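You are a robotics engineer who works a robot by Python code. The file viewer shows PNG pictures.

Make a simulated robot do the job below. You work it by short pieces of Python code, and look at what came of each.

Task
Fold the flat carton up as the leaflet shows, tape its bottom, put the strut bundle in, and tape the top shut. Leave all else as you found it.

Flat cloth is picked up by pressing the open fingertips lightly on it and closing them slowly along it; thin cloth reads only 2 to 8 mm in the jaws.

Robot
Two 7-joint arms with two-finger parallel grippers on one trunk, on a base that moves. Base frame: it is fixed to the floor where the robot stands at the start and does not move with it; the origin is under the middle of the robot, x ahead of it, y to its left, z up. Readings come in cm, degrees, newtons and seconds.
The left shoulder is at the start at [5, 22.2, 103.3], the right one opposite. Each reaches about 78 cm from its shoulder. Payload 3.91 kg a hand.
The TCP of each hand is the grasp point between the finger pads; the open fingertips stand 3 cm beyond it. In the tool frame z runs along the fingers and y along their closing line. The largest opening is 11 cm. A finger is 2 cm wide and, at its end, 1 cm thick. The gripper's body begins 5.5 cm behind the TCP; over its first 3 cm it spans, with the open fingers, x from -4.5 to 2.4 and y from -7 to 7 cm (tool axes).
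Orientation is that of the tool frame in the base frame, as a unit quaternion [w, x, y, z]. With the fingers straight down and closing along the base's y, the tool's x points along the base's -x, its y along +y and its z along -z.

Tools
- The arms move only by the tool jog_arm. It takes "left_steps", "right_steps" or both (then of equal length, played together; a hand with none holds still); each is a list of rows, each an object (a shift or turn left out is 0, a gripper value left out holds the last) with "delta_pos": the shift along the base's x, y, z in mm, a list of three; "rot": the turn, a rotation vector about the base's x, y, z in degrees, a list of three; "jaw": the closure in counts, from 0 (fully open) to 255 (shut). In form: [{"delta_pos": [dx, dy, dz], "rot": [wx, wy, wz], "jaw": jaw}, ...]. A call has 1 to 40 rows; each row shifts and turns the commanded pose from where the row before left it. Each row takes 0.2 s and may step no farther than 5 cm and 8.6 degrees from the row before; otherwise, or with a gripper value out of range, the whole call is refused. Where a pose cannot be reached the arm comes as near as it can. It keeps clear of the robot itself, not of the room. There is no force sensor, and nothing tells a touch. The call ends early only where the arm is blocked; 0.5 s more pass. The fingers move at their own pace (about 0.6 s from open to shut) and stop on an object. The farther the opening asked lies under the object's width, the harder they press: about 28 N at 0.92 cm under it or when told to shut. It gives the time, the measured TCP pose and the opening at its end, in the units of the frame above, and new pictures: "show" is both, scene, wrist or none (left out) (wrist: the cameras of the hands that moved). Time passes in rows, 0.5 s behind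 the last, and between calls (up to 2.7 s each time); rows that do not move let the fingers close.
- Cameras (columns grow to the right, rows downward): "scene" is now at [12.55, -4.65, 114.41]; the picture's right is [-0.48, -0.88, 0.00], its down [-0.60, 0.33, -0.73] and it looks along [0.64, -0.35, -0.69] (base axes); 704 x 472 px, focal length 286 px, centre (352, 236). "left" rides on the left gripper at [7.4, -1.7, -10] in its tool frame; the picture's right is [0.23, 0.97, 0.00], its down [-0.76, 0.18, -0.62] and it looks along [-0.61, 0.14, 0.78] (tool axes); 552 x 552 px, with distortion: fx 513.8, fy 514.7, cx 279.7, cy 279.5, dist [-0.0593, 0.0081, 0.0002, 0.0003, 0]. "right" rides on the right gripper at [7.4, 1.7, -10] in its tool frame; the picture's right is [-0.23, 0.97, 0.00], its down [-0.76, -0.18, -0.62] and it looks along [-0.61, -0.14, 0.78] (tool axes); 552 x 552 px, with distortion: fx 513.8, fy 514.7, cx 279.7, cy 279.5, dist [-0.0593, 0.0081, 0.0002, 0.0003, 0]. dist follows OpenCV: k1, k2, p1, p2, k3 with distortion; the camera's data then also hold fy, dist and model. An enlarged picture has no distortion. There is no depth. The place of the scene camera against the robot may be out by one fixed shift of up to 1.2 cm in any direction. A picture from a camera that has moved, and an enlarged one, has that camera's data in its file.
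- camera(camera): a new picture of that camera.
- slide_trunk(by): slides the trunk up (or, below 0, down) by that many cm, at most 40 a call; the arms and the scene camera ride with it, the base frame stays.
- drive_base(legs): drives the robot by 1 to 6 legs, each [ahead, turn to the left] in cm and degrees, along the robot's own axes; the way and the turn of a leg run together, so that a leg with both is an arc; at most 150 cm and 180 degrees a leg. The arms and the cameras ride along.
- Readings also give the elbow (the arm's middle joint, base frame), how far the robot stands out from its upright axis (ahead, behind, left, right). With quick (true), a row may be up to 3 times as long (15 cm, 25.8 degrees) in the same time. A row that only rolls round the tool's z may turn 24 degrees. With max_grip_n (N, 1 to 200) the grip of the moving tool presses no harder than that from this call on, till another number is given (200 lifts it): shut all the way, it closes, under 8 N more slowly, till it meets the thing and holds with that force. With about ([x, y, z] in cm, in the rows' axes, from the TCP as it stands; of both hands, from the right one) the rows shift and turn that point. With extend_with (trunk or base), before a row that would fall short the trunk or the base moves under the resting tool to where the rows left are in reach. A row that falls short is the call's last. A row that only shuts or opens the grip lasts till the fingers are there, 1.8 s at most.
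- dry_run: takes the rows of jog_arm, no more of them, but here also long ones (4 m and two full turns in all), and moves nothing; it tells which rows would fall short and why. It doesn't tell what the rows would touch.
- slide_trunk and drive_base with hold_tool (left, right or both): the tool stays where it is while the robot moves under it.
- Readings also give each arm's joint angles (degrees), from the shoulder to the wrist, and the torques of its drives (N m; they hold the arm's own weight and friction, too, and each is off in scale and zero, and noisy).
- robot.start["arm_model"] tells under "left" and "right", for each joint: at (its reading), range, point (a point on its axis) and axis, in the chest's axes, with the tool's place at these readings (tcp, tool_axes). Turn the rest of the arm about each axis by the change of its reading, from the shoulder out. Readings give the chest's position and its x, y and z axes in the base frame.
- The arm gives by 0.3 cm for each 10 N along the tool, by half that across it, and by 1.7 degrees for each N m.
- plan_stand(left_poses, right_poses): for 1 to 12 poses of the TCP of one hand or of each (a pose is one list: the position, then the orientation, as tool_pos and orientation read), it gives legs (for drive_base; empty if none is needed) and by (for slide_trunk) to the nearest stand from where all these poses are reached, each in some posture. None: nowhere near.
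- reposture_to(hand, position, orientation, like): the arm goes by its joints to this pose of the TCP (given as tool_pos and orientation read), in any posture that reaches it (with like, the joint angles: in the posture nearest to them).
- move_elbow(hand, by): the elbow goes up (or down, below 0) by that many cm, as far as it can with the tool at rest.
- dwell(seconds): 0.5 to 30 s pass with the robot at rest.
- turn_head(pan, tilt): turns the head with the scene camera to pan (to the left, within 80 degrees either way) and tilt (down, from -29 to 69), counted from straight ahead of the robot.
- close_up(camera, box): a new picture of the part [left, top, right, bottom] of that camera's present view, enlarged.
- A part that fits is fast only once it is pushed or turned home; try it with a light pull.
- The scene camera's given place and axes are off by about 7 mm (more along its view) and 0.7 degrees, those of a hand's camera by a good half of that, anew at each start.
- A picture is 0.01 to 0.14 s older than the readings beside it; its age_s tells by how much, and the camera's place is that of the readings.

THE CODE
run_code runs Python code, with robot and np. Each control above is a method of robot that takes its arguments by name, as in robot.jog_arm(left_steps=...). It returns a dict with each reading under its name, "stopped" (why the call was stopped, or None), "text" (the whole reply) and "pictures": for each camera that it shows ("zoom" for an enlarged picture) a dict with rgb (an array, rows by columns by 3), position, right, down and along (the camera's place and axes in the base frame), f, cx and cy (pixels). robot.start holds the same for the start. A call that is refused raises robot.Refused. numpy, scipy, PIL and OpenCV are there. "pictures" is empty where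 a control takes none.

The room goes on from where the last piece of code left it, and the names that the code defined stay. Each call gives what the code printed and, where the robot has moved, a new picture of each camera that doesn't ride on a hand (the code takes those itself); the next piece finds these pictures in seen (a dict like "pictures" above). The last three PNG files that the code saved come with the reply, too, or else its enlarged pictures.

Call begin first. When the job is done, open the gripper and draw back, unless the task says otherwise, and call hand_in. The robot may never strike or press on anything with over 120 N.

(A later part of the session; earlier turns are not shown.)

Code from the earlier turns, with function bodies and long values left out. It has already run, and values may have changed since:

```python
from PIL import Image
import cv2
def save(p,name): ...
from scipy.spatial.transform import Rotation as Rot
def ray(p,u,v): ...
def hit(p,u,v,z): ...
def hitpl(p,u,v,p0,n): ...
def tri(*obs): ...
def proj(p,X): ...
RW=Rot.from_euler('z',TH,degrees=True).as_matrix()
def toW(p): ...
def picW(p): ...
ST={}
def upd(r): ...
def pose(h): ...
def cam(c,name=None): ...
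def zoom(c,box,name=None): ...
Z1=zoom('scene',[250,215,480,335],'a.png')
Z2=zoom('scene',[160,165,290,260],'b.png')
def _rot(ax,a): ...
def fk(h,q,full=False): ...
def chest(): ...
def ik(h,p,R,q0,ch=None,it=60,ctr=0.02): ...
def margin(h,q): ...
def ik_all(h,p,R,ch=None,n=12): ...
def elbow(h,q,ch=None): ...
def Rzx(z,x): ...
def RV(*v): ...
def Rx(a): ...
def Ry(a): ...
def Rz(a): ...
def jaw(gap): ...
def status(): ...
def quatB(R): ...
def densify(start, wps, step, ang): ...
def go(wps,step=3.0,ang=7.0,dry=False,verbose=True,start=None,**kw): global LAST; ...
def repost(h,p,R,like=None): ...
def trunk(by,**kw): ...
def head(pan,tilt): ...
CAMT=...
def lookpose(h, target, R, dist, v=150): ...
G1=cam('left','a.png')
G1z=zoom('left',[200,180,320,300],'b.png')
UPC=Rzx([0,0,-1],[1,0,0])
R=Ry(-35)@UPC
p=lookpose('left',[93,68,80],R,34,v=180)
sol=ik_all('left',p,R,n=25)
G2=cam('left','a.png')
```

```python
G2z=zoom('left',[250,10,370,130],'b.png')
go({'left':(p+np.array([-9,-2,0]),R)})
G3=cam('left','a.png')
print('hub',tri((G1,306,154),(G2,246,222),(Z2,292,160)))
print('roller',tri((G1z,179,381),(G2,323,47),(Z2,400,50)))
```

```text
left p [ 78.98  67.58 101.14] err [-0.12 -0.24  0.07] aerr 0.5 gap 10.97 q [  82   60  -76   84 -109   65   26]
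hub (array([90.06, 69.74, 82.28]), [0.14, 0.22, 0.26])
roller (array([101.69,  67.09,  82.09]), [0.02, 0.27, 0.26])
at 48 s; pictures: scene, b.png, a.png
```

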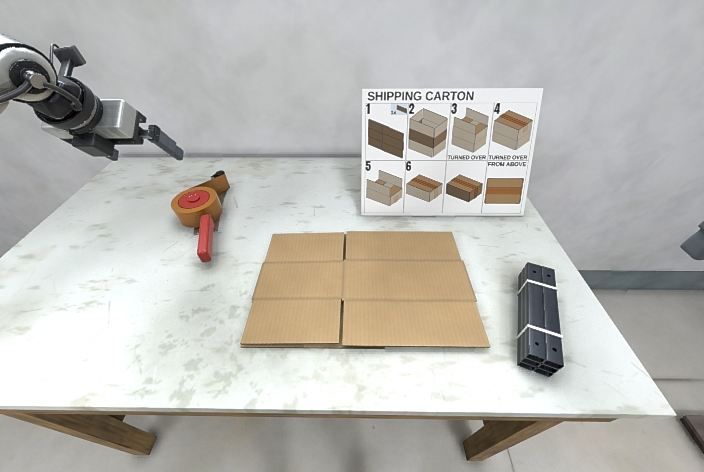

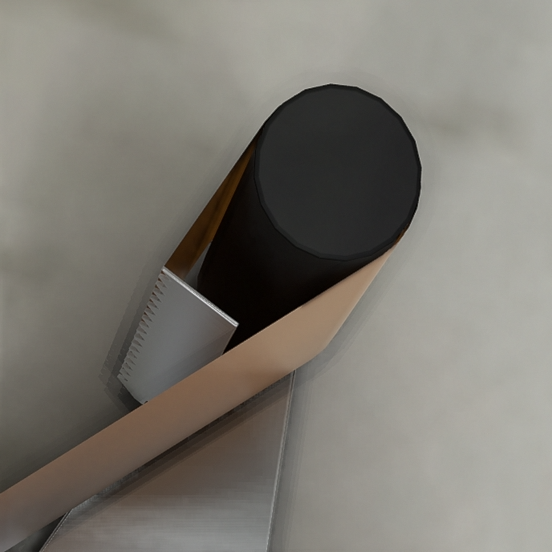

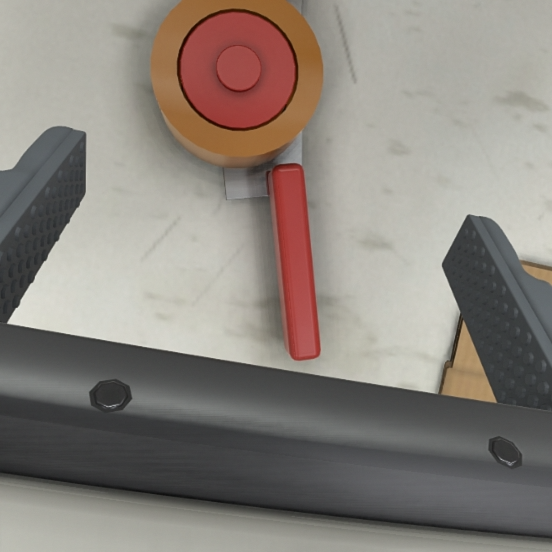

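```python
print('hub',tri((G1,306,154),(G2,246,222),(G3,238,68)))
print('roller',tri((G1z,179,381),(G2z,338,172)))
print('blade tip',tri((G1z,315,331),(G2z,163,267)))
print('blade root',tri((G1z,256,299),(G2z,238,323)))
print('plate corner',tri((G1,324,12),(G2,234,327),(G3,226,198)))
print('hstart',tri((G1,260,62),(G2,294,307),(G3,288,167)))
print('hend',tri((G3,305,357),(Z2,343,398)))
def ortho(p,z,x0,x1,y0,y1,s=20):
    xs=np.arange(x1,x0,-1/s);ys=np.arange(y1,y0,-1/s)
    Y,X=np.meshgrid(ys,xs);Pp=np.stack([X,Y,np.full_like(X,z)],-1)-np.array(p['position'])
    c=[Pp@np.array(p[k]) for k in('right','down','along')];x,y=c[0]/c[2],c[1]/c[2]
    if p.get('dist') is not None:
        k1,k2,p1,p2,k3=p['dist'];r2=x*x+y*y;sc=1+k1*r2+k2*r2*r2;x,y=x*sc+2*p1*x*y+p2*(r2+2*x*x),y*sc+p1*(r2+2*y*y)+2*p2*x*y
    im=cv2.remap(p['rgb'],(p['f']*x+p['cx']).astype('f4'),(p.get('fy',p['f'])*y+p['cy']).astype('f4'),cv2.INTER_CUBIC)
    im=np.ascontiguousarray(im)
    for xx in range(int(np.ceil(x0/5)*5),int(x1)+1,5):
        r_=int((x1-xx)*s);im[max(r_,0):r_+1,::3]=(0,0,255);cv2.putText(im,str(xx),(2,r_-2),0,0.45,(0,0,255),1)
    for yy in range(int(np.ceil(y0/5)*5),int(y1)+1,5):
        c_=int((y1-yy)*s);im[::3,max(c_,0):c_+1]=(0,0,255);cv2.putText(im,str(yy),(c_+2,12),0,0.45,(0,0,255),1)
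    return im
Image.fromarray(np.hstack([ortho(G2,81.5,70,106,57,78),ortho(G3,80.3,70,106,57,78)])).save('a.png')
```

```text
hub (array([90.01, 69.83, 81.98]), [0.13, 0.1, 0.07])
roller (array([101.5 ,  67.17,  82.24]), [0.1, 0.1])
blade tip (array([99.73, 69.28, 82.14]), [0.08, 0.08])
blade root (array([99.26, 68.13, 82.11]), [0.09, 0.09])
plate corner (array([82.64, 69.02, 76.71]), [0.09, 0.06, 0.07])
hstart (array([85.17, 65.55, 80.36]), [0.15, 0.14, 0.16])
hend (array([73.16, 61.87, 80.64]), [0.2, 0.2])
at 48 s; pictures: a.png
```

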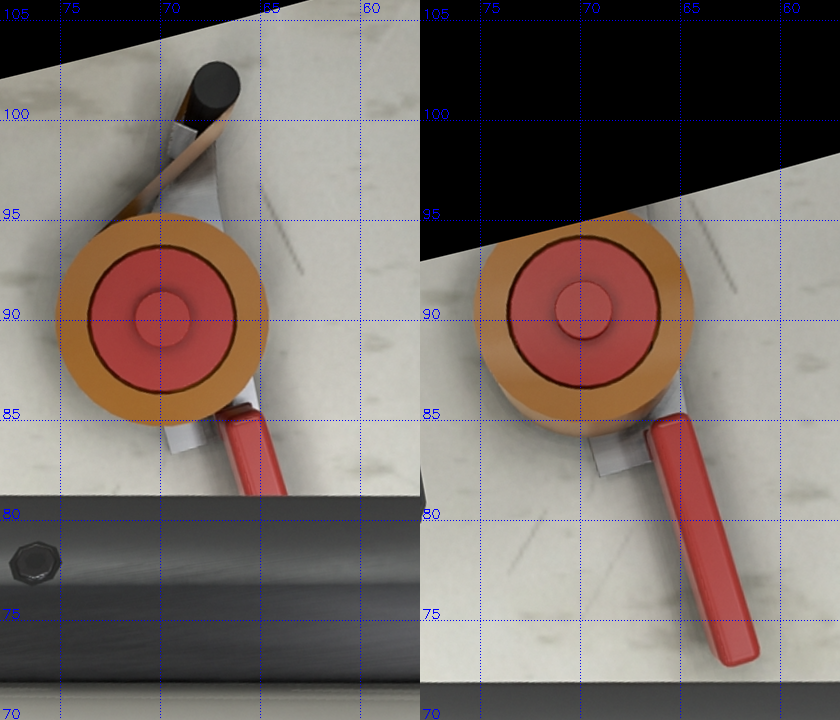

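```python
go({'left':([62,72,112],R)})
S4=cam('scene')
ZA=zoom('scene',[225,220,505,360])
trunk(-15)
S5=head(0,30)
```

```text
left p [ 61.98  71.97 111.99] err [-0.02 -0.03 -0.01] aerr 0.4 gap 10.97 q [ 90  89 -64 114 -94  81  24]
chest [ 19.51  29.78 100.25] None
at 53 s; pictures: scene, 049_zoom.png
```

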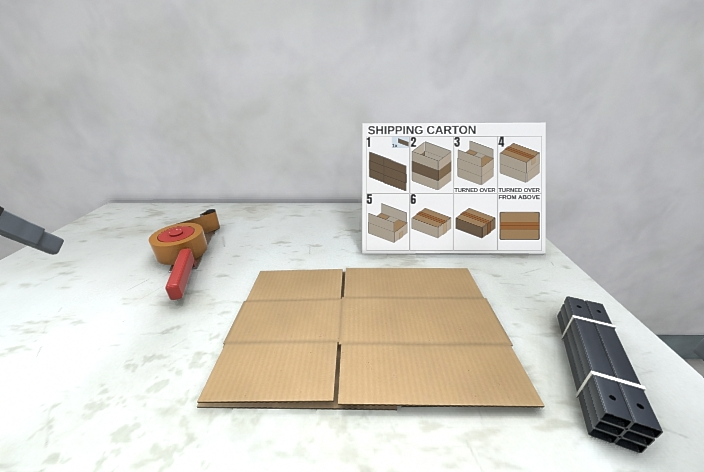

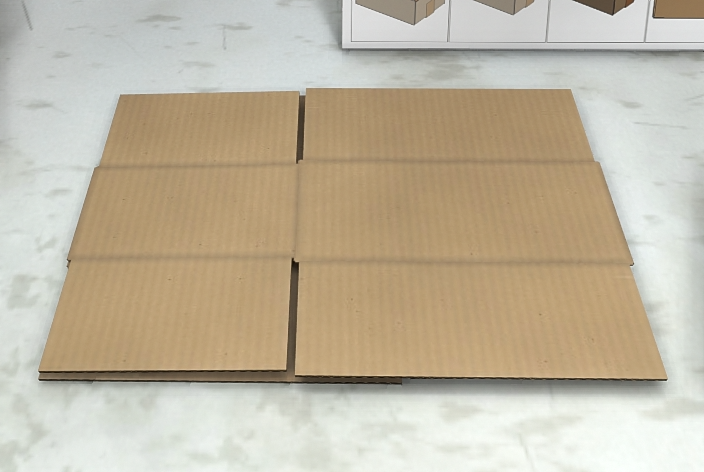

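```python
ZB=zoom('scene',[185,320,375,430],'a.png')
ZC=zoom('scene',[360,320,550,430],'b.png')
```

```text
at 53 s; pictures: a.png, b.png
```

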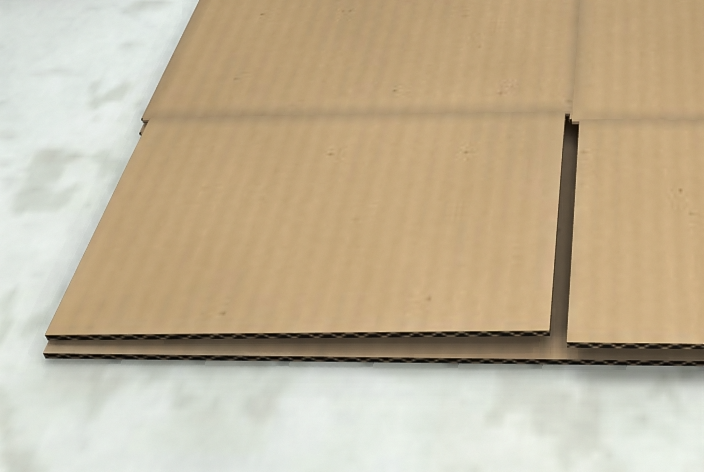

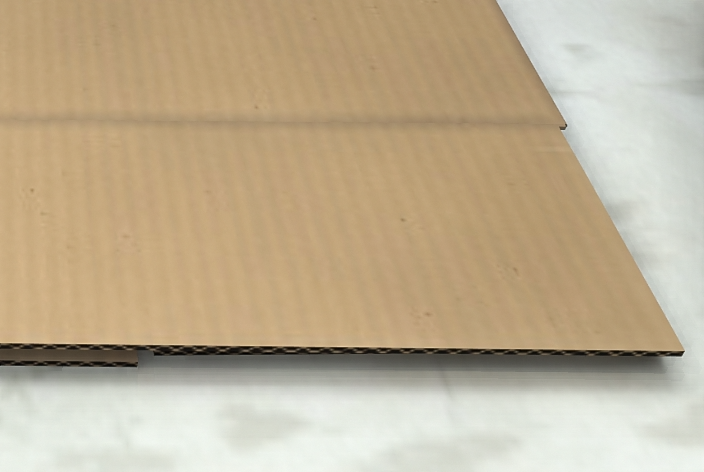

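```python
trunk(10)
S6=head(0,45)
def sd(a): return np.sin(np.radians(a))
def cd(a): return np.cos(np.radians(a))
RR=Rzx([0,sd(20),-cd(20)],[0,-1,0])
RL=Rzx([0,-sd(30),-cd(30)],[0,1,0])
for h,p,R in [('right',[69,3,80],RR),('right',[69,24,96],RR),('left',[68,52,80],RL),('left',[68,52,80],RL@Rz(180))]:
    print(h,p)
    for q in ik_all(h,p,R,n=20)[:4]: print('  ',np.round(q),round(margin(h,q)),elbow(h,q))
status()
```

```text
chest [ 19.68  29.81 109.89] None
right [69, 3, 80]
   [ 70.  53. -82.  81.  98. -71. -67.] 44 [ 43.13 -15.03 103.45]
   [  87.   53. -108.   81.  -69.   61.  110.] 39 [ 44.47 -14.75 108.11]
   [ 53.  50. -57.  81. -95.  82. 114.] 33 [ 42.08 -13.9   98.54]
   [ 51.  48. -52.  81.  83. -84. -67.] 31 [ 41.93 -13.52  97.62]
right [69, 24, 96]
   [ 86.  29. -77.  86.  97. -84. -33.] 31 [ 51.78  -5.08 108.64]
   [ 98.  30. -95.  86. -71.  73. 145.] 27 [ 51.4   -5.38 113.63]
left [68, 52, 80]
   [ 72.  52. -89.  83. -71.  62. 111.] 53 [ 43.29  74.46 103.86]
   [  83.   51. -105.   83.  119.  -56.  -72.] 42 [ 44.3   74.21 106.95]
   [ 55.  49. -62.  83.  95. -74. -66.] 41 [41.87 73.57 98.63]
   [ 47.  46. -50.  83. -91.  80. 114.] 35 [41.32 72.53 96.14]
left [68, 52, 80]
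   [ 76.  52. -95.  83. 112. -60. 110.] 52 [ 43.62  74.44 104.91]
   [ 48.  47. -52.  83. -90.  79. -66.] 36 [41.4  72.71 96.51]
   [ 42.  42. -39.  83.  82. -86. 114.] 29 [40.9  71.04 93.71]
   [  97.  -22.  128.   83.   94.   82. -152.] 1 [ 52.77  42.68 112.18]
left p [ 61.99  72.03 106.94] z [ 0.57 -0.   -0.82] x [ 0.82 -0.    0.57] gap 10.97 q [ 86  89 -60 113 -94  82  24] tq [ 5.03 -0.04  4.22 -0.57 -0.2  -0.71  0.03]
right p [ 52.82 -11.69 101.01] z [ 0. -0. -1.] x [-1.  0. -0.] gap 11.01 q [  3 132 -13 113 128 -68  10] tq [ 4.71  8.33  4.22 -2.9   0.03 -0.09  0.06]
t 56.0 chest [ 19.68  29.81 109.89] stopped None
at 56 s; pictures: scene
```

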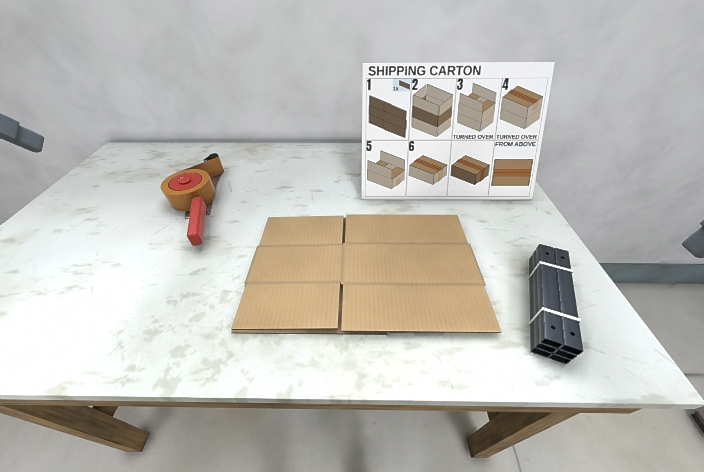

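```python
repost('right',[66,0,96],RR,like=[87,53,-100,81,-69,61,110])
repost('left',[66,55,96],RL,like=[72,52,-89,83,-71,62,111])
go({'right':([69,0,90],RR,7),'left':([68,55,90],RL,7)})
A1=cam('left','a.png');B1=cam('right','b.png')
```

```text
right [66.1   0.11 96.02] [100  64 -97  91 -68  83 117] None
left [66.07 54.94 96.03] [ 85  62 -80  93 -66  80 120] None
left p [68.09 55.21 89.92] err [ 0.09  0.21 -0.08] aerr 0.3 gap 7.01 q [ 79  58 -82  86 -69  75 113]
right p [68.83 -0.07 90.04] err [-0.17 -0.07  0.04] aerr 0.2 gap 6.99 q [ 91  59 -97  84 -70  76 112]
at 65 s; pictures: scene, a.png, b.png
```

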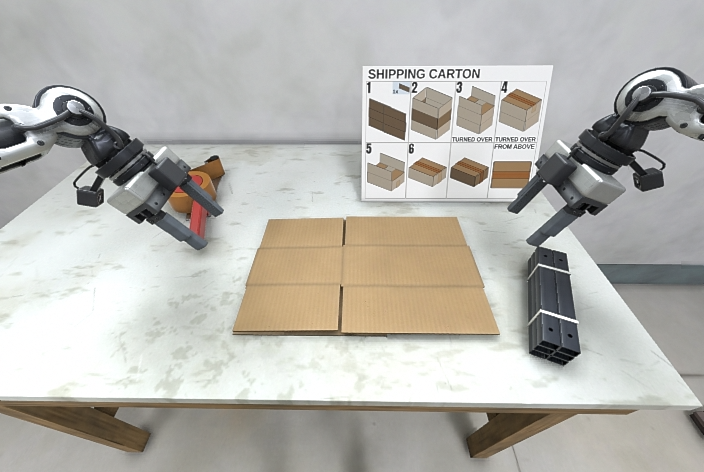

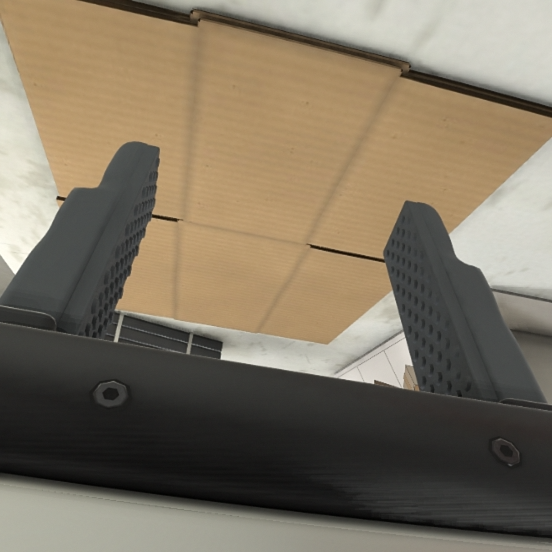

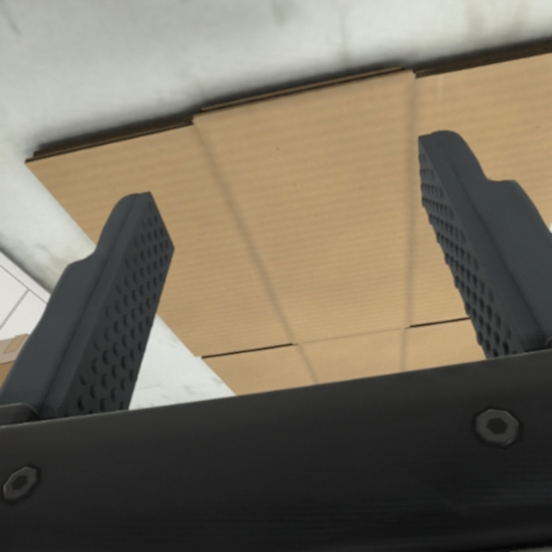

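```python
def tp(h,v): 
    p,R=pose(h);return p+R@np.array(v,float)
for h,Pp in(('left',A1),('right',B1)):
    print(h,[proj(Pp,tp(h,[sx,sy*3.5,3])) for sx in(1,-1) for sy in(-1,1)])
go({'right':([69,2.5,83],RR),'left':([67,54,83],RL)})
A2=cam('left','a.png');B2=cam('right','b.png')
```

```text
left [array([165.31, 145.9 ]), array([408.02, 196.84]), array([158.96, 208.36]), array([384.27, 251.8 ])]
right [array([155.15, 201.08]), array([400.52, 149.33]), array([178.97, 256.11]), array([406.49, 212.01])]
left p [66.79 53.96 83.09] err [-0.21 -0.04  0.09] aerr 0.4 gap 7.01 q [ 71  57 -84  87 -72  66 112]
right p [69.07  2.44 83.04] err [ 0.07 -0.06  0.04] aerr 0.2 gap 6.99 q [ 84  55 -99  82 -73  67 112]
at 67 s; pictures: scene, a.png, b.png
```

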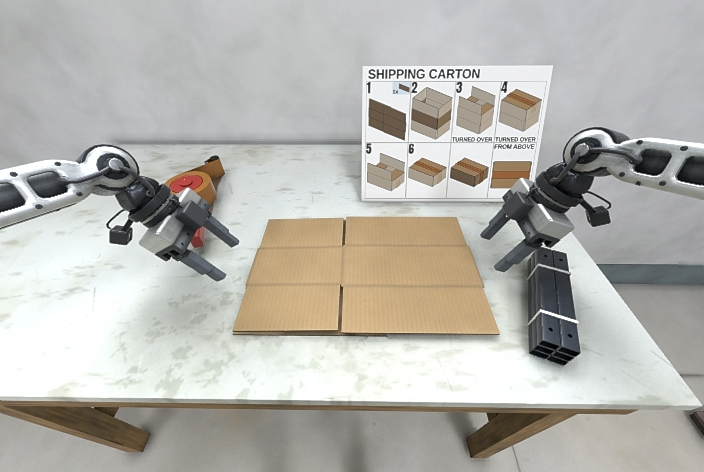

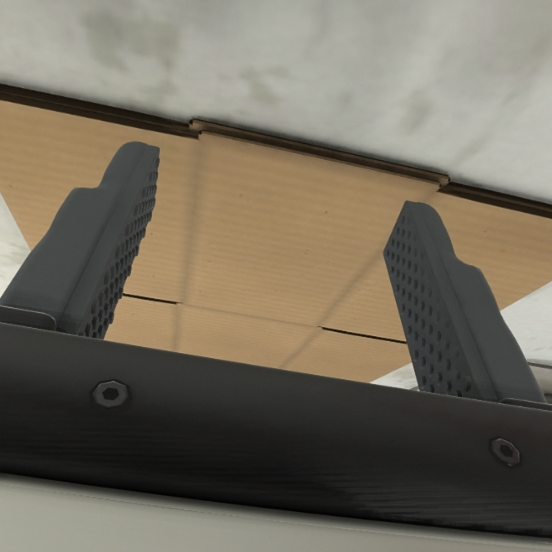

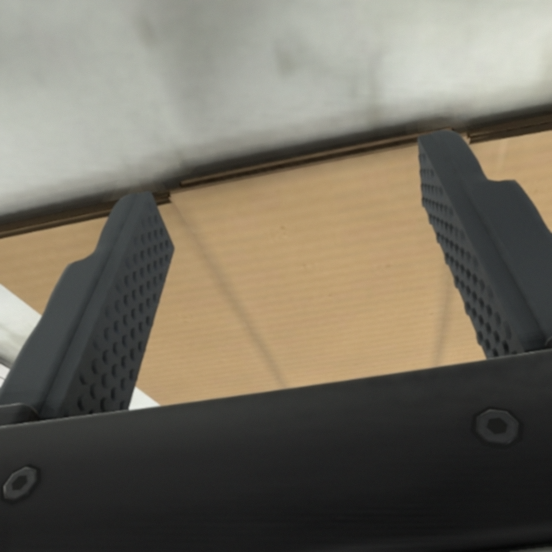

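```python
A2p,B2p=pose('left'),pose('right')
go({'right':([66,0,98],RR),'left':([64,58,98],RL)})
CAL={'left':[],'right':[],'scene':[]}
def look_R(h,dirv,xhint,v=170):
    c,al=CAMT[h];s=1 if h=='left' else -1
    dn=np.array([-0.76,0.18*s,-0.62]);d=al+dn*(v-279.5)/514.7;d/=np.linalg.norm(d)
    A=Rzx(d,[1,0,0]);B=Rzx(dirv,xhint);return B@A.T
def viewpose(h,target,campos,xhint,v=170):
    R=look_R(h,np.array(target,float)-np.array(campos,float),xhint,v)
    return np.array(campos,float)-R@CAMT[h][0],R
tg=[95,8,90]
VR=[([62,-8,105],[0,-1,0]),([58,0,112],[0,-1,1]),([62,6,112],[0,0,1]),([55,18,108],[0,1,1]),([66,10,100],[0,0.3,1]),([52,-12,100],[0,-1,0.4])]
q=ST['right_joint angles']
for c,xh in VR:
    p,R=viewpose('right',tg,c,xh);q,e,a=ik('right',p,R,q);print(p,R[:,2],np.round(q),round(e,2))
VL=[([60,30,105],[0,1,0]),([58,28,112],[0,1,1]),([62,20,112],[0,0,1]),([60,14,108],[0,-1,1]),([66,18,100],[0,0.3,1]),([58,42,100],[0,1,0.4])]
q=ST['left_joint angles']
for c,xh in VL:
    p,R=viewpose('left',tg,c,xh);q,e,a=ik('left',p,R,q);print(p,R[:,2],np.round(q),round(e,2))
```

```text
left p [64.34 57.84 97.92] err [ 0.34 -0.16 -0.08] aerr 0.3 gap 7.01 q [ 89  67 -80  94 -64  85 118]
right p [66.16  0.12 97.84] err [ 0.16  0.12 -0.16] aerr 0.5 gap 6.99 q [103  64 -97  91 -66  85 117]
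[ 71.71  -1.   101.22] [ 0.86 -0.04 -0.51] [  71.   73.  -66.  123. -141.   62.  150.] 0.0
[ 67.55   4.21 105.02] [ 0.93 -0.22 -0.29] [  92.   65.  -90.  137. -161.   86.  132.] 0.0
[ 71.01   7.13 103.33] [ 0.99 -0.05 -0.13] [  99.   62. -110.  133. -163.   73.   99.] 5.31
[ 64.94  14.17 101.35] [ 1.    0.02 -0.02] [ 130.   17. -146.  141. -163.   96.  106.] 1.65
[76.9   9.13 93.83] [ 0.99 -0.04  0.13] [ 112.   14. -146.  111. -163.   90.  144.] 4.72
[61.97 -4.86 97.31] [ 0.99 -0.04 -0.15] [ 156.  142. -146.  141. -163.   42.   98.] 8.04
[ 69.04  21.92 101.76] [ 0.87 -0.07 -0.49] [  79.    2.  -78.  101. -160.   99.  171.] 0.0
[ 66.27  21.13 105.51] [ 0.96 -0.05 -0.26] [ 109.   -2. -103.  107. -147.   95.  156.] 0.0
[ 70.54  16.28 103.58] [ 0.97 -0.23 -0.1 ] [ 116.  -11. -121.   96. -156.   77.  124.] 0.0
[ 70.18  13.44 100.67] [ 0.92 -0.39 -0.06] [ 117.  -17. -130.   94. -163.   70.   97.] 0.26
[76.14 13.23 94.33] [ 0.99 -0.09  0.09] [  93.  -22. -136.   63. -163.   80.  148.] 6.44
[65.35 32.16 97.41] [ 0.95 -0.27 -0.13] [  95.   27. -117.  132. -163.   87.  171.] 7.54
at 68 s; pictures: scene
```

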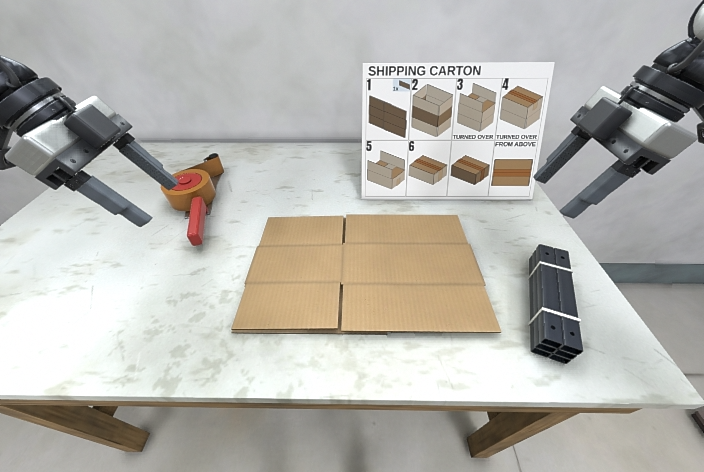

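```python
def path_check(h,poses,q=None,ch=None,n=4,show=True):
    q=np.array(ST[h+'_joint angles'] if q is None else q);worst=0;mm=99
    for i in range(len(poses)):
        seq=[poses[i]] if i==0 else [(np.array(poses[i-1][0])*(1-t)+np.array(poses[i][0])*t,Rot.from_rotvec(Rot.from_matrix(poses[i][1]@poses[i-1][1].T).as_rotvec()*t).as_matrix()@poses[i-1][1]) for t in np.arange(1,n+1)/n]
        for p,R in seq:
            q,e,a=ik(h,p,R,q,ch,it=30);worst=max(worst,e+a/3);mm=min(mm,margin(h,q))
        if show: print(np.array(p),R[:,2],np.round(q),'err %.1f'%(e+a/3),'elb',elbow(h,q,ch))
    return worst,mm,q
VR=[([60,-10,108],[0,-1,0]),([58,-6,104],[0,-1,-1]),([56,4,100],[0,0,-1]),([64,8,104],[0,0.5,-1]),([56,16,106],[0,1,-0.6]),([66,0,110],[0,0,-1])]
PR=[viewpose('right',tg,c,xh) for c,xh in VR]
print(path_check('right',PR,q=[70,53,-82,81,98,-71,-67]))
VL=[([60,32,108],[0,1,0]),([58,28,104],[0,1,-1]),([58,22,100],[0,0,-1]),([64,14,104],[0,-0.5,-1]),([58,14,108],[0,-1,-0.8]),([66,26,110],[0,0,-1])]
PL=[viewpose('left',tg,c,xh) for c,xh in VL]
print(path_check('left',PL,q=[83,51,-105,83,119,-56,-72]))
```

```text
[ 69.44  -2.86 103.8 ] [ 0.83 -0.03 -0.55] [ 85.  80. -75. 125.  51. -62. -35.] err 0.0 elb [ 32.26 -21.27 109.75]
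[ 69.16  -0.69 101.8 ] [ 0.74  0.06 -0.68] [ 81.  76. -70. 121.  62. -65.  -3.] err 0.0 elb [ 34.09 -20.73 109.17]
[68.5   4.7  99.08] [ 0.74  0.19 -0.64] [ 73.  73. -68. 126.  56. -59.  51.] err 0.0 elb [ 35.33 -20.2  107.47]
[ 75.93   6.43 100.42] [ 0.68  0.31 -0.67] [ 74.  59. -63. 105.  69. -59.  65.] err 0.0 elb [ 41.24 -17.01 106.18]
[ 67.05  11.52 102.05] [ 0.85  0.26 -0.47] [ 57.  63. -51. 135.  38. -65. 124.] err 0.0 elb [ 38.23 -18.08 102.83]
[ 77.24   2.5  105.  ] [ 0.45  0.24 -0.86] [ 90.  52. -68.  84.  85. -81.  14.] err 0.0 elb [ 44.85 -14.48 110.57]
(np.float64(5.1470527736385903e-14), np.float64(9.187161217620485), array([ 89.78,  51.69, -67.61,  83.76,  85.24, -81.18,  14.44]))
[ 68.62  23.69 104.22] [ 0.83 -0.09 -0.55] [ 113.    6. -103.  104.   53.  -79.   13.] err 0.0 elb [ 52.11  53.56 121.23]
[ 68.45  21.3  102.08] [ 0.72 -0.18 -0.67] [103.   6. -94.  99.  55. -78.  40.] err 0.0 elb [ 53.61  53.48 116.51]
[69.91 18.12 99.11] [ 0.67 -0.37 -0.64] [ 89.   7. -86.  96.  45. -69.  72.] err 0.0 elb [ 54.33  53.86 109.52]
[ 76.03  13.28 100.49] [ 0.61 -0.43 -0.66] [ 87.  -4. -79.  70.  51. -61.  87.] err 0.0 elb [ 54.09  48.12 108.51]
[ 69.64  14.3  103.31] [ 0.66 -0.54 -0.52] [ 76.   2. -69.  94.  34. -70. 120.] err 0.0 elb [ 53.63  51.42 103.26]
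[ 76.3   20.29 105.66] [ 0.41 -0.38 -0.83] [ 98.   3. -79.  65.  81. -71.  30.] err 0.0 elb [ 54.02  51.57 114.51]
(np.float64(4.059505062842945e-14), np.float64(18.83909850221344), array([ 98.22,   2.51, -79.1 ,  64.62,  81.22, -71.45,  29.67]))
at 68 s; pictures: none, as the robot has not moved
```

```python
SCN=[]
repost('right',*PR[0],like=[85,80,-75,125,51,-62,-35])
for p,R in PR:
    go({'right':(p,R,11)},verbose=False);upd(robot.dwell(seconds=0.6))
    CAL['right'].append((cam('right'),pose('right')));SCN.append((cam('scene'),pose('left'),pose('right')))
go({'right':([62,-10,104],PR[0][1])})
repost('left',[64,45,104],PL[0][1],like=[100,40,-90,110,53,-70,-10])
for p,R in PL:
    go({'left':(p,R,11)},verbose=False);upd(robot.dwell(seconds=0.6))
    CAL['left'].append((cam('left'),pose('left')));SCN.append((cam('scene'),pose('left'),pose('right')))
go({'left':([62,55,104],PL[0][1])})
def montage(ims,cols,name,scale=1.0):
    ims=[cv2.resize(i,None,fx=scale,fy=scale,interpolation=cv2.INTER_AREA) for i in ims]
    H=max(i.shape[0] for i in ims);Wd=max(i.shape[1] for i in ims)
    out=np.zeros((H*((len(ims)+cols-1)//cols),Wd*cols,3),np.uint8)
    for k,i in enumerate(ims): out[(k//cols)*H:(k//cols)*H+i.shape[0],(k%cols)*Wd:(k%cols)*Wd+i.shape[1]]=i
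    Image.fromarray(out).save(name)
montage([c[0]['rgb'] for c in CAL['right']+CAL['left']],6,'a.png',0.35)
```

```text
right [ 69.59  -2.88 103.76] [ 88  80 -78 124  52 -62 -36] None
right p [ 62.   -10.1  104.02] err [ 0.   -0.1   0.02] aerr 0.5 gap 11.01 q [ 82 103 -73 131  64 -49 -49]
left [ 63.88  45.12 104.04] [ 79  52 -67 138  41 -89 -15] None
left p [ 62.03  55.05 104.26] err [0.03 0.05 0.26] aerr 0.3 gap 11.01 q [ 59  76 -44 142  51 -73 -29]
at 111 s; pictures: scene, a.png
```

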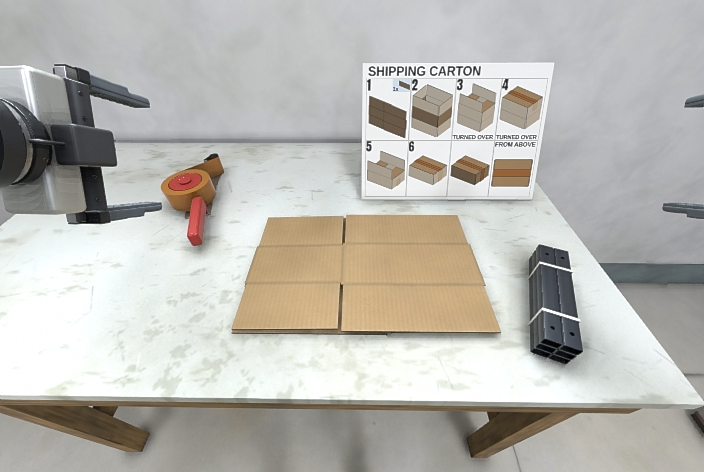

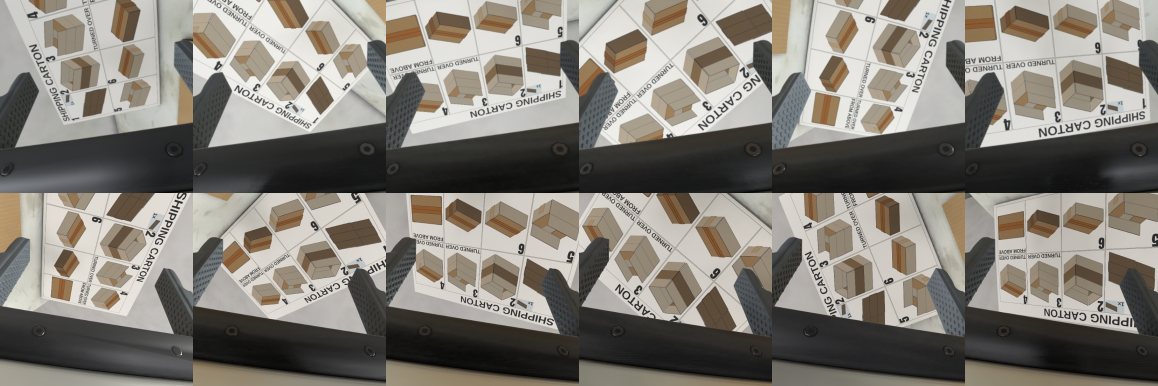

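```python
def zoom_at(c,X,half,name=None):
    p=cam(c);u,v=proj(p,X);H,Wd=p['rgb'].shape[:2];hx=half;hy=half*H/Wd
    u=np.clip(u,hx,Wd-hx);v=np.clip(v,hy,H-hy)
    return zoom(c,[u-hx,v-hy,u+hx,v+hy],name)
go({'left':([58,68,104],None),'right':([58,-18,104],None)},verbose=False)
SZ=[]
for pan,tilt in [(-20,20),(0,45),(-45,30),(10,10),(-20,50)]:
    head(pan,tilt);SZ.append(zoom_at('scene',[95,6,90],125))
trunk(10)
for pan,tilt in [(-20,25),(0,45)]:
    head(pan,tilt);SZ.append(zoom_at('scene',[95,6,90],125))
trunk(-10)
sift=cv2.SIFT_create(3000)
def feats(p):
    g=cv2.cvtColor(p['rgb'],cv2.COLOR_RGB2GRAY);k,d=sift.detectAndCompute(g,None);return np.array([x.pt for x in k]),d
ref=SZ[0];kr,dr=feats(ref)
OBS=[]
for nm,p in [('scene',s) for s in SZ[1:]]+[('left',c[0]) for c in CAL['left']]+[('right',c[0]) for c in CAL['right']]:
    k,d=feats(p);m=[a for a,b in cv2.BFMatcher().knnMatch(dr,d,k=2) if a.distance<0.75*b.distance]
    a=kr[[x.queryIdx for x in m]];b=k[[x.trainIdx for x in m]]
    Hh,mask=cv2.findHomography(a,b,cv2.RANSAC,2.0);mask=mask.ravel()>0
    OBS.append((nm,p,a[mask],b[mask]));print(nm,mask.sum(),end='; ')
save(ref,'a.png')
```

```text
chest [ 19.64  29.76 120.11] None
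chest [ 19.7   29.76 110.36] None
scene 192; scene 153; scene 168; scene 193; scene 219; scene 180; left 140; left 127; left 166; left 95; left 138; left 140; right 101; right 108; right 111; right 106; right 131; right 121;
at 126 s; pictures: scene, a.png
```

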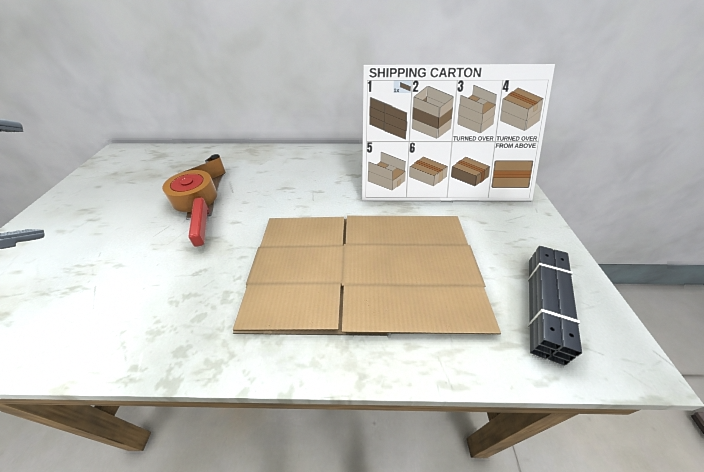

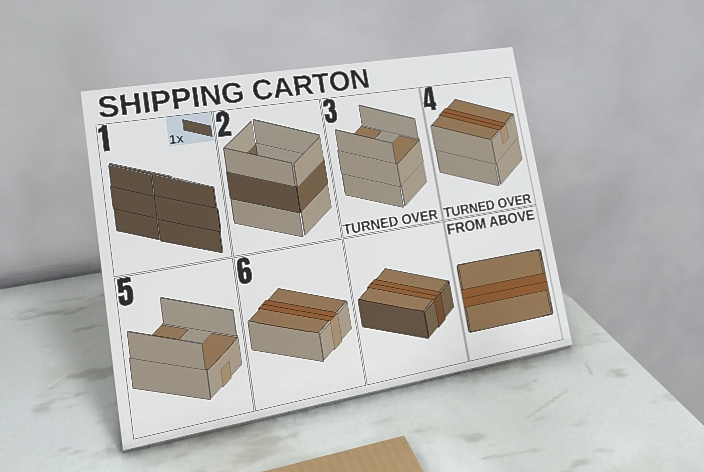

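```python
from scipy.optimize import least_squares
def corr(p,c,shift=None):
    q=dict(p);M=np.column_stack([p['right'],p['down'],p['along']])
    q['position']=np.array(p['position'])+M@c[:3]+(0 if shift is None else shift);M=M@RV(*c[3:6])
    q['right'],q['down'],q['along']=M.T;return q
def projN(p,X):
    X=X-p['position'];x=(X@p['right'])/(X@p['along']);y=(X@p['down'])/(X@p['along'])
    if p.get('dist') is not None:
        k1,k2,p1,p2,k3=p['dist'];r2=x*x+y*y;s=1+k1*r2+k2*r2*r2
        x,y=x*s+2*p1*x*y+p2*(r2+2*x*x),y*s+p1*(r2+2*y*y)+2*p2*x*y
    return np.stack([p['f']*x+p['cx'],p.get('fy',p['f'])*y+p['cy']],1)
def unpack(x): return {'scene':x[0:6],'left':x[6:12],'right':x[12:18]},x[18:21],x[21:24]
def res(x,detail=False):
    C,sh,pl=unpack(x);r_=corr(ref,C['scene'],sh);n=np.array([1,pl[1],pl[2]]);p0=np.array([pl[0],6,90]);out=[]
    for nm,p,a,b in OBS:
        d=((a[:,0]-r_['cx'])/r_['f'])[:,None]*r_['right']+((a[:,1]-r_['cy'])/r_['f'])[:,None]*r_['down']+r_['along']
        X=r_['position']+d*(((p0-r_['position'])@n)/(d@n))[:,None]
        e=(projN(corr(p,C[nm],sh if nm=='scene' else None),X)-b)*500/p['f']
        if detail: print(nm,np.sqrt((e**2).mean()).round(2),e.mean(0),end=' | ')
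        out.append(e.ravel()/np.sqrt(len(a))*3)
    out.append(x[:21]/0.7)
    return np.concatenate(out)
x0=np.zeros(24);x0[21]=95;x0[23]=-0.3
sol=least_squares(res,x0);res(sol.x,True);print();print(unpack(sol.x))
CC,SH,_=unpack(sol.x)
for h,Pp,ps in(('left',A2,A2p),('right',B2,B2p)):
    print(h,[proj(corr(Pp,CC[h]),ps[0]+ps[1]@np.array([sx,sy*3.5,3])) for sx in(1,-1) for sy in(-1,1)])
```

```text
scene 0.32 [-0.01 -0.05] | scene 0.33 [-0.07 -0.14] | scene 0.33 [-0.07  0.04] | scene 0.35 [-0.03 -0.06] | scene 0.26 [-0.09  0.05] | scene 0.28 [-0.06  0.03] | left 0.62 [0.64 0.05] | left 1.09 [-1.37 -0.06] | left 1.16 [-0.44 -1.43] | left 0.46 [-0.04 -0.13] | left 1.24 [1.39 0.8 ] | left 0.71 [-0.22  0.8 ] | right 0.69 [-0.25 -0.32] | right 1.17 [-1.39  0.27] | right 0.82 [0.69 0.54] | right 0.73 [-0.21 -0.66] | right 0.61 [0.37 0.08] | right 0.76 [0.73 0.12] | 
({'scene': array([ 0.2 ,  0.39, -0.63, -0.01, -0.3 ,  0.22]), 'left': array([ 0.04,  0.06, -0.04,  0.43,  0.  , -0.15]), 'right': array([-0.07, -0.09,  0.88, -0.42, -0.28, -0.66])}, array([ 0.37, -0.36, -0.62]), array([97.15, -0.  , -0.57]))
left [array([155.5 , 146.91]), array([397.04, 198.5 ]), array([149.54, 209.09]), array([374.  , 253.23])]
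right [array([153.82, 194.94]), array([415.18, 142.35]), array([178.78, 253.22]), array([419.88, 209.26])]
at 126 s; pictures: none, as the robot has not moved
```

```python
def fix(p,c): return corr(p,CC[c],SH if c=='scene' else None)
def cam(c,name=None):
    p=fix(picW(robot.camera(camera=c)['pictures'][c]),c)
    if name: save(p,name)
    return p
def zoom(c,box,name=None):
    p=fix(picW(robot.close_up(camera=c,box=[int(x) for x in box])['pictures']['zoom']),c)
    if name: save(p,name)
    return p
def head(pan,tilt):
    r=upd(robot.turn_head(pan=pan,tilt=tilt));return fix(picW(r['pictures']['scene']),'scene')
a1,a2,b1,b2=fix(A1,'left'),fix(A2,'left'),fix(B1,'right'),fix(B2,'right')
zA,zB,zC,z1=[fix(p,'scene') for p in(ZA,ZB,ZC,Z1)]
print('L fold near top',tri((a1,191,19),(a2,191,129),(zB,142,120),(zA,67,261)))
print('L fold far top',tri((a1,409,71),(a2,448,183),(zA,94,167)))
print('L fold near bottom',tri((a1,193,9),(a2,192,119),(zB,140,135)))
print('R fold near top',tri((b1,413,69),(zC,567,124),(zA,634,263)))
print('R fold far top',tri((b1,193,115),(b2,170,192),(zA,599,162)))
print('slot near',tri((a1,182,220),(a2,181,303),(b1,408,327),(zB,572,118)))
print('slot far',tri((a1,308,244),(a2,320,326),(b1,296,344),(zA,299,162)))
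print('far right flap corner',tri((b1,25,161),(zA,571,89),(a1,329,344)))
print('near right flap corner',tri((zC,685,351),(zA,667,378),(z1,665,378)))
print('near left flap corner top',tri((zB,45,335),(zA,39,370),(z1,28,371)))
g1,g2,g3=[fix(p,'left') for p in(G1,G2,G3)]
print('plate corner',tri((g1,324,12),(g2,234,327),(g3,226,198)))
```

```text
L fold near top (array([63.82, 49.69, 76.6 ]), [0.19, 0.15, 0.18, 0.11])
L fold far top (array([73.76, 49.77, 76.45]), [0.1, 0.09, 0.1])
L fold near bottom (array([63.68, 49.77, 76.04]), [0.08, 0.05, 0.04])
R fold near top (array([63.42,  5.55, 77.24]), [0.01, 0.0, 0.0])
R fold far top (array([73.53,  5.5 , 77.15]), [0.05, 0.1, 0.08])
slot near (array([63.74, 31.78, 77.23]), [0.05, 0.14, 0.19, 0.13])
slot far (array([73.55, 31.78, 77.24]), [0.11, 0.14, 0.2, 0.15])
far right flap corner (array([82.65,  5.87, 77.21]), [0.1, 0.12, 0.09])
near right flap corner (array([54.25,  6.14, 77.43]), [0.03, 0.04, 0.03])
near left flap corner top (array([54.96, 49.3 , 76.82]), [0.04, 0.04, 0.01])
plate corner (array([82.79, 69.01, 75.83]), [0.05, 0.05, 0.09])
at 126 s; pictures: none, as the robot has not moved
```

```python
def RLt(t): return Rzx([0,-sd(t),-cd(t)],[0,1,0])
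def RRt(t): return Rzx([0,sd(t),-cd(t)],[0,-1,0])
go({'left':([66,54,95],RLt(10),4),'right':([68,1,95],RRt(10),5)})
go({'left':([68,52.6,80.2],RLt(10)),'right':([68.5,2.8,80.2],RRt(10))})
def nudge(h,d,R=None,gap=None,n=1,**kw):
    row={'delta_pos':[float(x) for x in RW@np.array(d,float)*10/n]}
    if R is not None: row['rot']=[float(x) for x in RW@np.array(R,float)/n]
    if gap is not None: row['jaw']=jaw(gap)
    r=upd(robot.jog_arm(**{h+'_steps':[row]*n},**kw))
    if r['stopped']: print('STOPPED',r['stopped'])
    return r
for h in('left',):
    for i in range(8):
        nudge(h,[0,0,-0.2]);print(h,pose(h)[0],np.array(ST[h+'_joint torques']))
```

```text
left p [66.03 53.78 94.79] err [ 0.03 -0.22 -0.21] aerr 0.3 gap 4.06 q [  68   48  -52   97   84 -105  -46]
right p [68.02  0.94 94.73] err [ 0.02 -0.06 -0.27] aerr 0.4 gap 4.93 q [ 82  56 -73  89  94 -95 -56]
left p [67.97 52.78 80.37] err [-0.03  0.18  0.17] aerr 0.3 gap 4.06 q [ 54  44 -58  88  73 -88 -54]
right p [68.37  3.24 80.17] err [-0.13  0.44 -0.03] aerr 0.3 gap 4.93 q [ 66  51 -77  86  84 -78 -58]
left [68.08 52.7  80.15] [9.61 1.38 3.68 1.74 0.11 0.12 0.06]
left [68.15 52.72 80.07] [9.63 1.13 3.89 1.95 0.1  0.14 0.05]
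left [67.93 52.76 79.76] [9.14 2.37 3.92 2.03 0.12 0.24 0.04]
left [67.99 52.75 79.5 ] [8.88 1.6  4.   1.64 0.12 0.18 0.02]
left [68.03 52.74 79.39] [8.52 1.41 3.91 1.79 0.16 0.22 0.  ]
left [67.99 52.81 79.14] [ 8.85  2.08  3.99  1.69  0.17  0.23 -0.01]
left [68.   52.81 79.11] [7.76 1.41 3.65 1.42 0.   0.38 0.03]
left [68.01 52.81 79.1 ] [7.25 0.12 2.1  1.38 0.07 0.72 0.06]
at 134 s; pictures: scene
```

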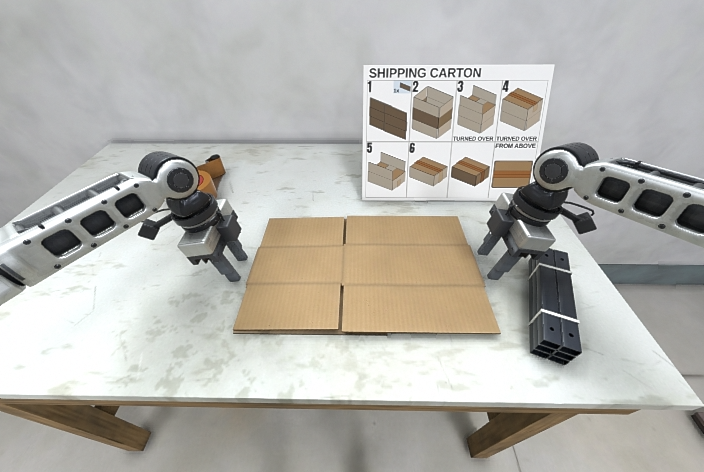

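```python
TZ=76.0
nudge('left',[0,0,0.6]);print(pose('left')[0])
go({'left':([68.3,51.4,79.3],RLt(10)),'right':([68.5,3.7,79.3],RRt(10))})
status()
montage([cam('left')['rgb'],cam('right')['rgb']],2,'a.png')
```

```text
[67.99 52.75 79.31]
left p [68.31 51.36 79.48] err [ 0.01 -0.04  0.18] aerr 0.2 gap 4.02 q [ 56  42 -61  86  73 -86 -53]
right p [68.41  3.55 79.42] err [-0.09 -0.15  0.12] aerr 0.5 gap 4.93 q [ 68  51 -80  86  85 -76 -57]
left p [68.31 51.36 79.48] z [ 0.   -0.18 -0.98] x [ 0.    0.98 -0.18] gap 4.02 q [ 56  42 -61  86  73 -86 -53] tq [9.54 1.12 4.16 1.49 0.17 0.08 0.  ]
right p [68.41  3.55 79.42] z [ 0.01  0.17 -0.98] x [ 0.   -0.98 -0.17] gap 4.93 q [ 68  51 -80  86  85 -76 -57] tq [10.3   2.86  6.02  1.17  0.09  0.08  0.04]
t 135.0 chest [ 19.8   29.79 109.88] stopped None
at 135 s; pictures: scene, a.png
```

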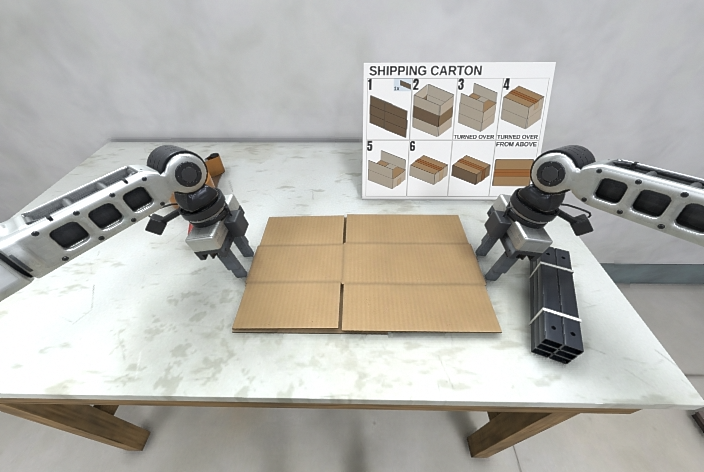

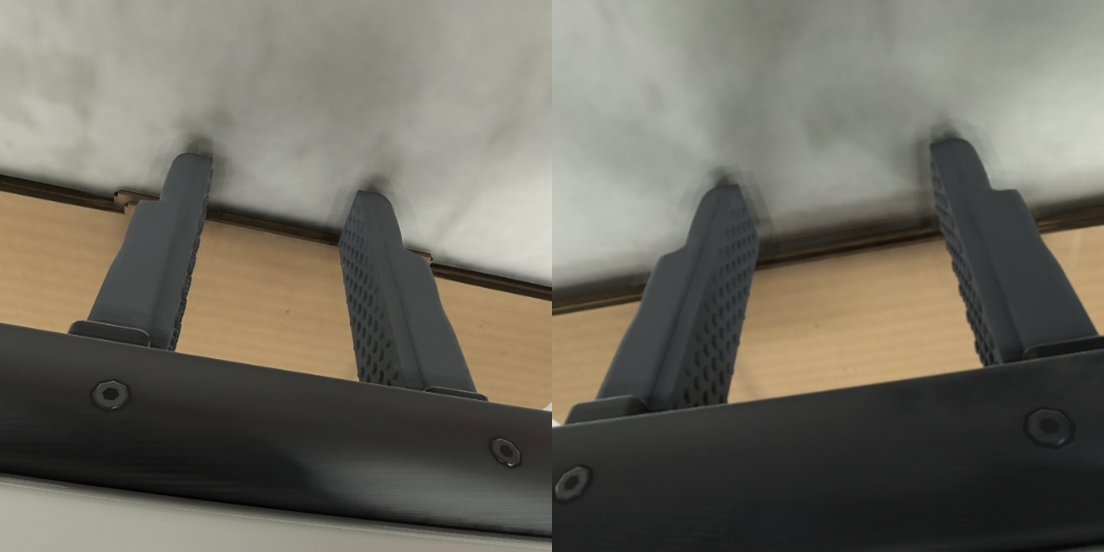

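```python
def force(h,base):
    cp,cR=chest();q=ST[h+'_joint angles'];pc,Rc,pts,axs=fk(h,q,True)
    tip=pc+Rc[:,2]*2;J=np.cross(axs,tip-pts)/100
    w=1/np.array([0.7,0.7,0.5,0.4,0.08,0.08,0.05]);dt=np.array(ST[h+'_joint torques'])-base
    return -cR@np.linalg.lstsq(J*w[:,None],dt*w,rcond=None)[0]   # force on the hand
def tq(h): return np.array(ST[h+'_joint torques'])
go({'left':([68.3,51.1,79.3],RLt(2))})
nudge('left',[0,0,79.15-pose('left')[0][2]]);print(pose('left')[0])
bl,br=tq('left'),tq('right')
for i in range(6):
    nudge('right',[0,0.2,0]);print(pose('right')[0],pose('left')[0],'Fr',force('right',br),'Fl',force('left',bl))
    if force('left',bl)[1]>3: break
montage([cam('left')['rgb'],cam('right')['rgb']],2,'a.png')
```

```text
left p [68.43 51.11 79.18] err [ 0.13  0.01 -0.12] aerr 0.3 gap 4.02 q [ 58  39 -65  86  67 -91 -48]
[68.19 51.15 79.12]
[68.36  3.66 79.44] [68.19 51.15 79.12] Fr [-0.16  0.14  0.06] Fl [ 0.87 -0.09 -1.34]
[68.49  3.92 79.41] [68.19 51.16 79.12] Fr [-0.07  0.29 -0.45] Fl [ 0.62 -0.14 -0.9 ]
[68.55  4.13 79.4 ] [68.19 51.16 79.12] Fr [ 0.03  0.4  -0.51] Fl [ 0.88 -0.21 -0.73]
[68.55  4.37 79.47] [68.19 51.14 79.12] Fr [-0.53 -0.65  1.16] Fl [ 0.78 -0.25 -1.23]
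[68.41  4.28 79.4 ] [68.19 51.15 79.12] Fr [-0.11 -0.38  0.12] Fl [ 0.71 -0.17 -1.44]
[68.48  4.43 79.55] [68.19 51.17 79.12] Fr [-0.08 -1.6  -0.13] Fl [ 0.53  0.9  -1.17]
at 139 s; pictures: scene, a.png
```

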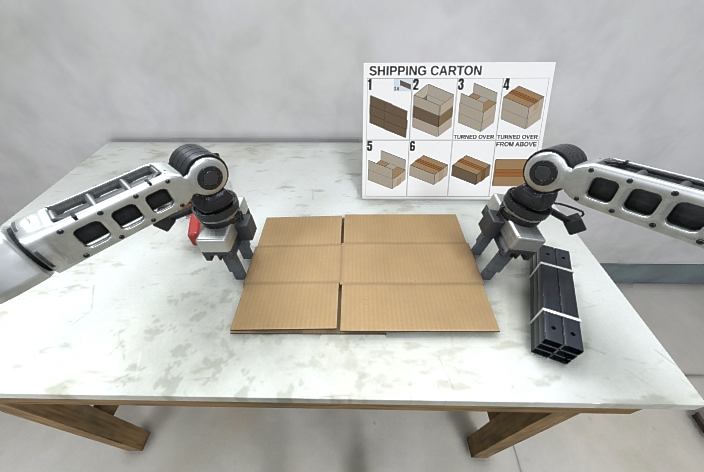

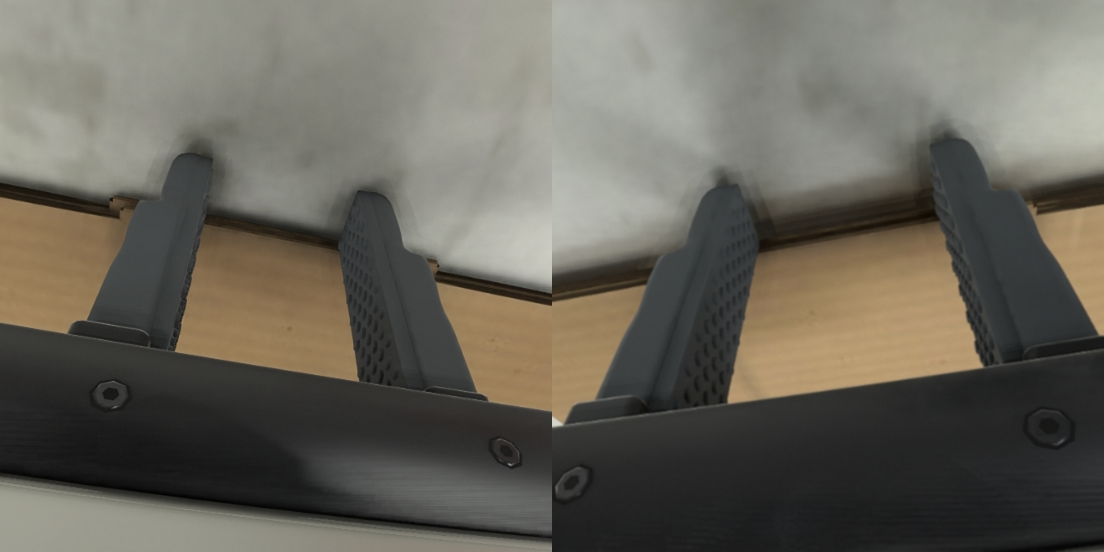

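```python
for i in range(6):
    nudge('right',[0,0.2,0]);print(pose('right')[0],pose('left')[0],'Fr',force('right',br),'Fl',force('left',bl))
    if force('left',bl)[1]>4.5: break
for i in range(4):
    nudge('right',[0,0.08,0.5]);print(pose('right')[0],pose('left')[0],'Fr',force('right',br),'Fl',force('left',bl))
montage([cam('left')['rgb'],cam('right')['rgb']],2,'a.png')
```

```text
[68.55  4.71 79.4 ] [68.31 51.21 79.06] Fr [-0.19 -3.45  0.21] Fl [ 0.06  2.88 -1.12]
[68.46  4.84 79.37] [68.26 51.27 78.99] Fr [ 0.31 -4.81 -0.61] Fl [-0.7   4.64  0.12]
[68.5   4.91 79.86] [68.25 51.32 78.99] Fr [ 0.8  -5.61 -1.43] Fl [-0.51  5.3   0.01]
[68.58  4.96 80.4 ] [68.26 51.25 79.18] Fr [ 0.72 -5.88 -1.65] Fl [-0.92  6.03  0.24]
[68.63  4.96 80.94] [68.26 51.26 79.18] Fr [ 0.67 -6.2  -1.62] Fl [-0.65  6.44  0.71]
[68.49  5.   81.58] [68.23 51.43 78.98] Fr [ 0.48 -7.03 -1.29] Fl [-1.06  6.77  0.6 ]
at 143 s; pictures: scene, a.png
```

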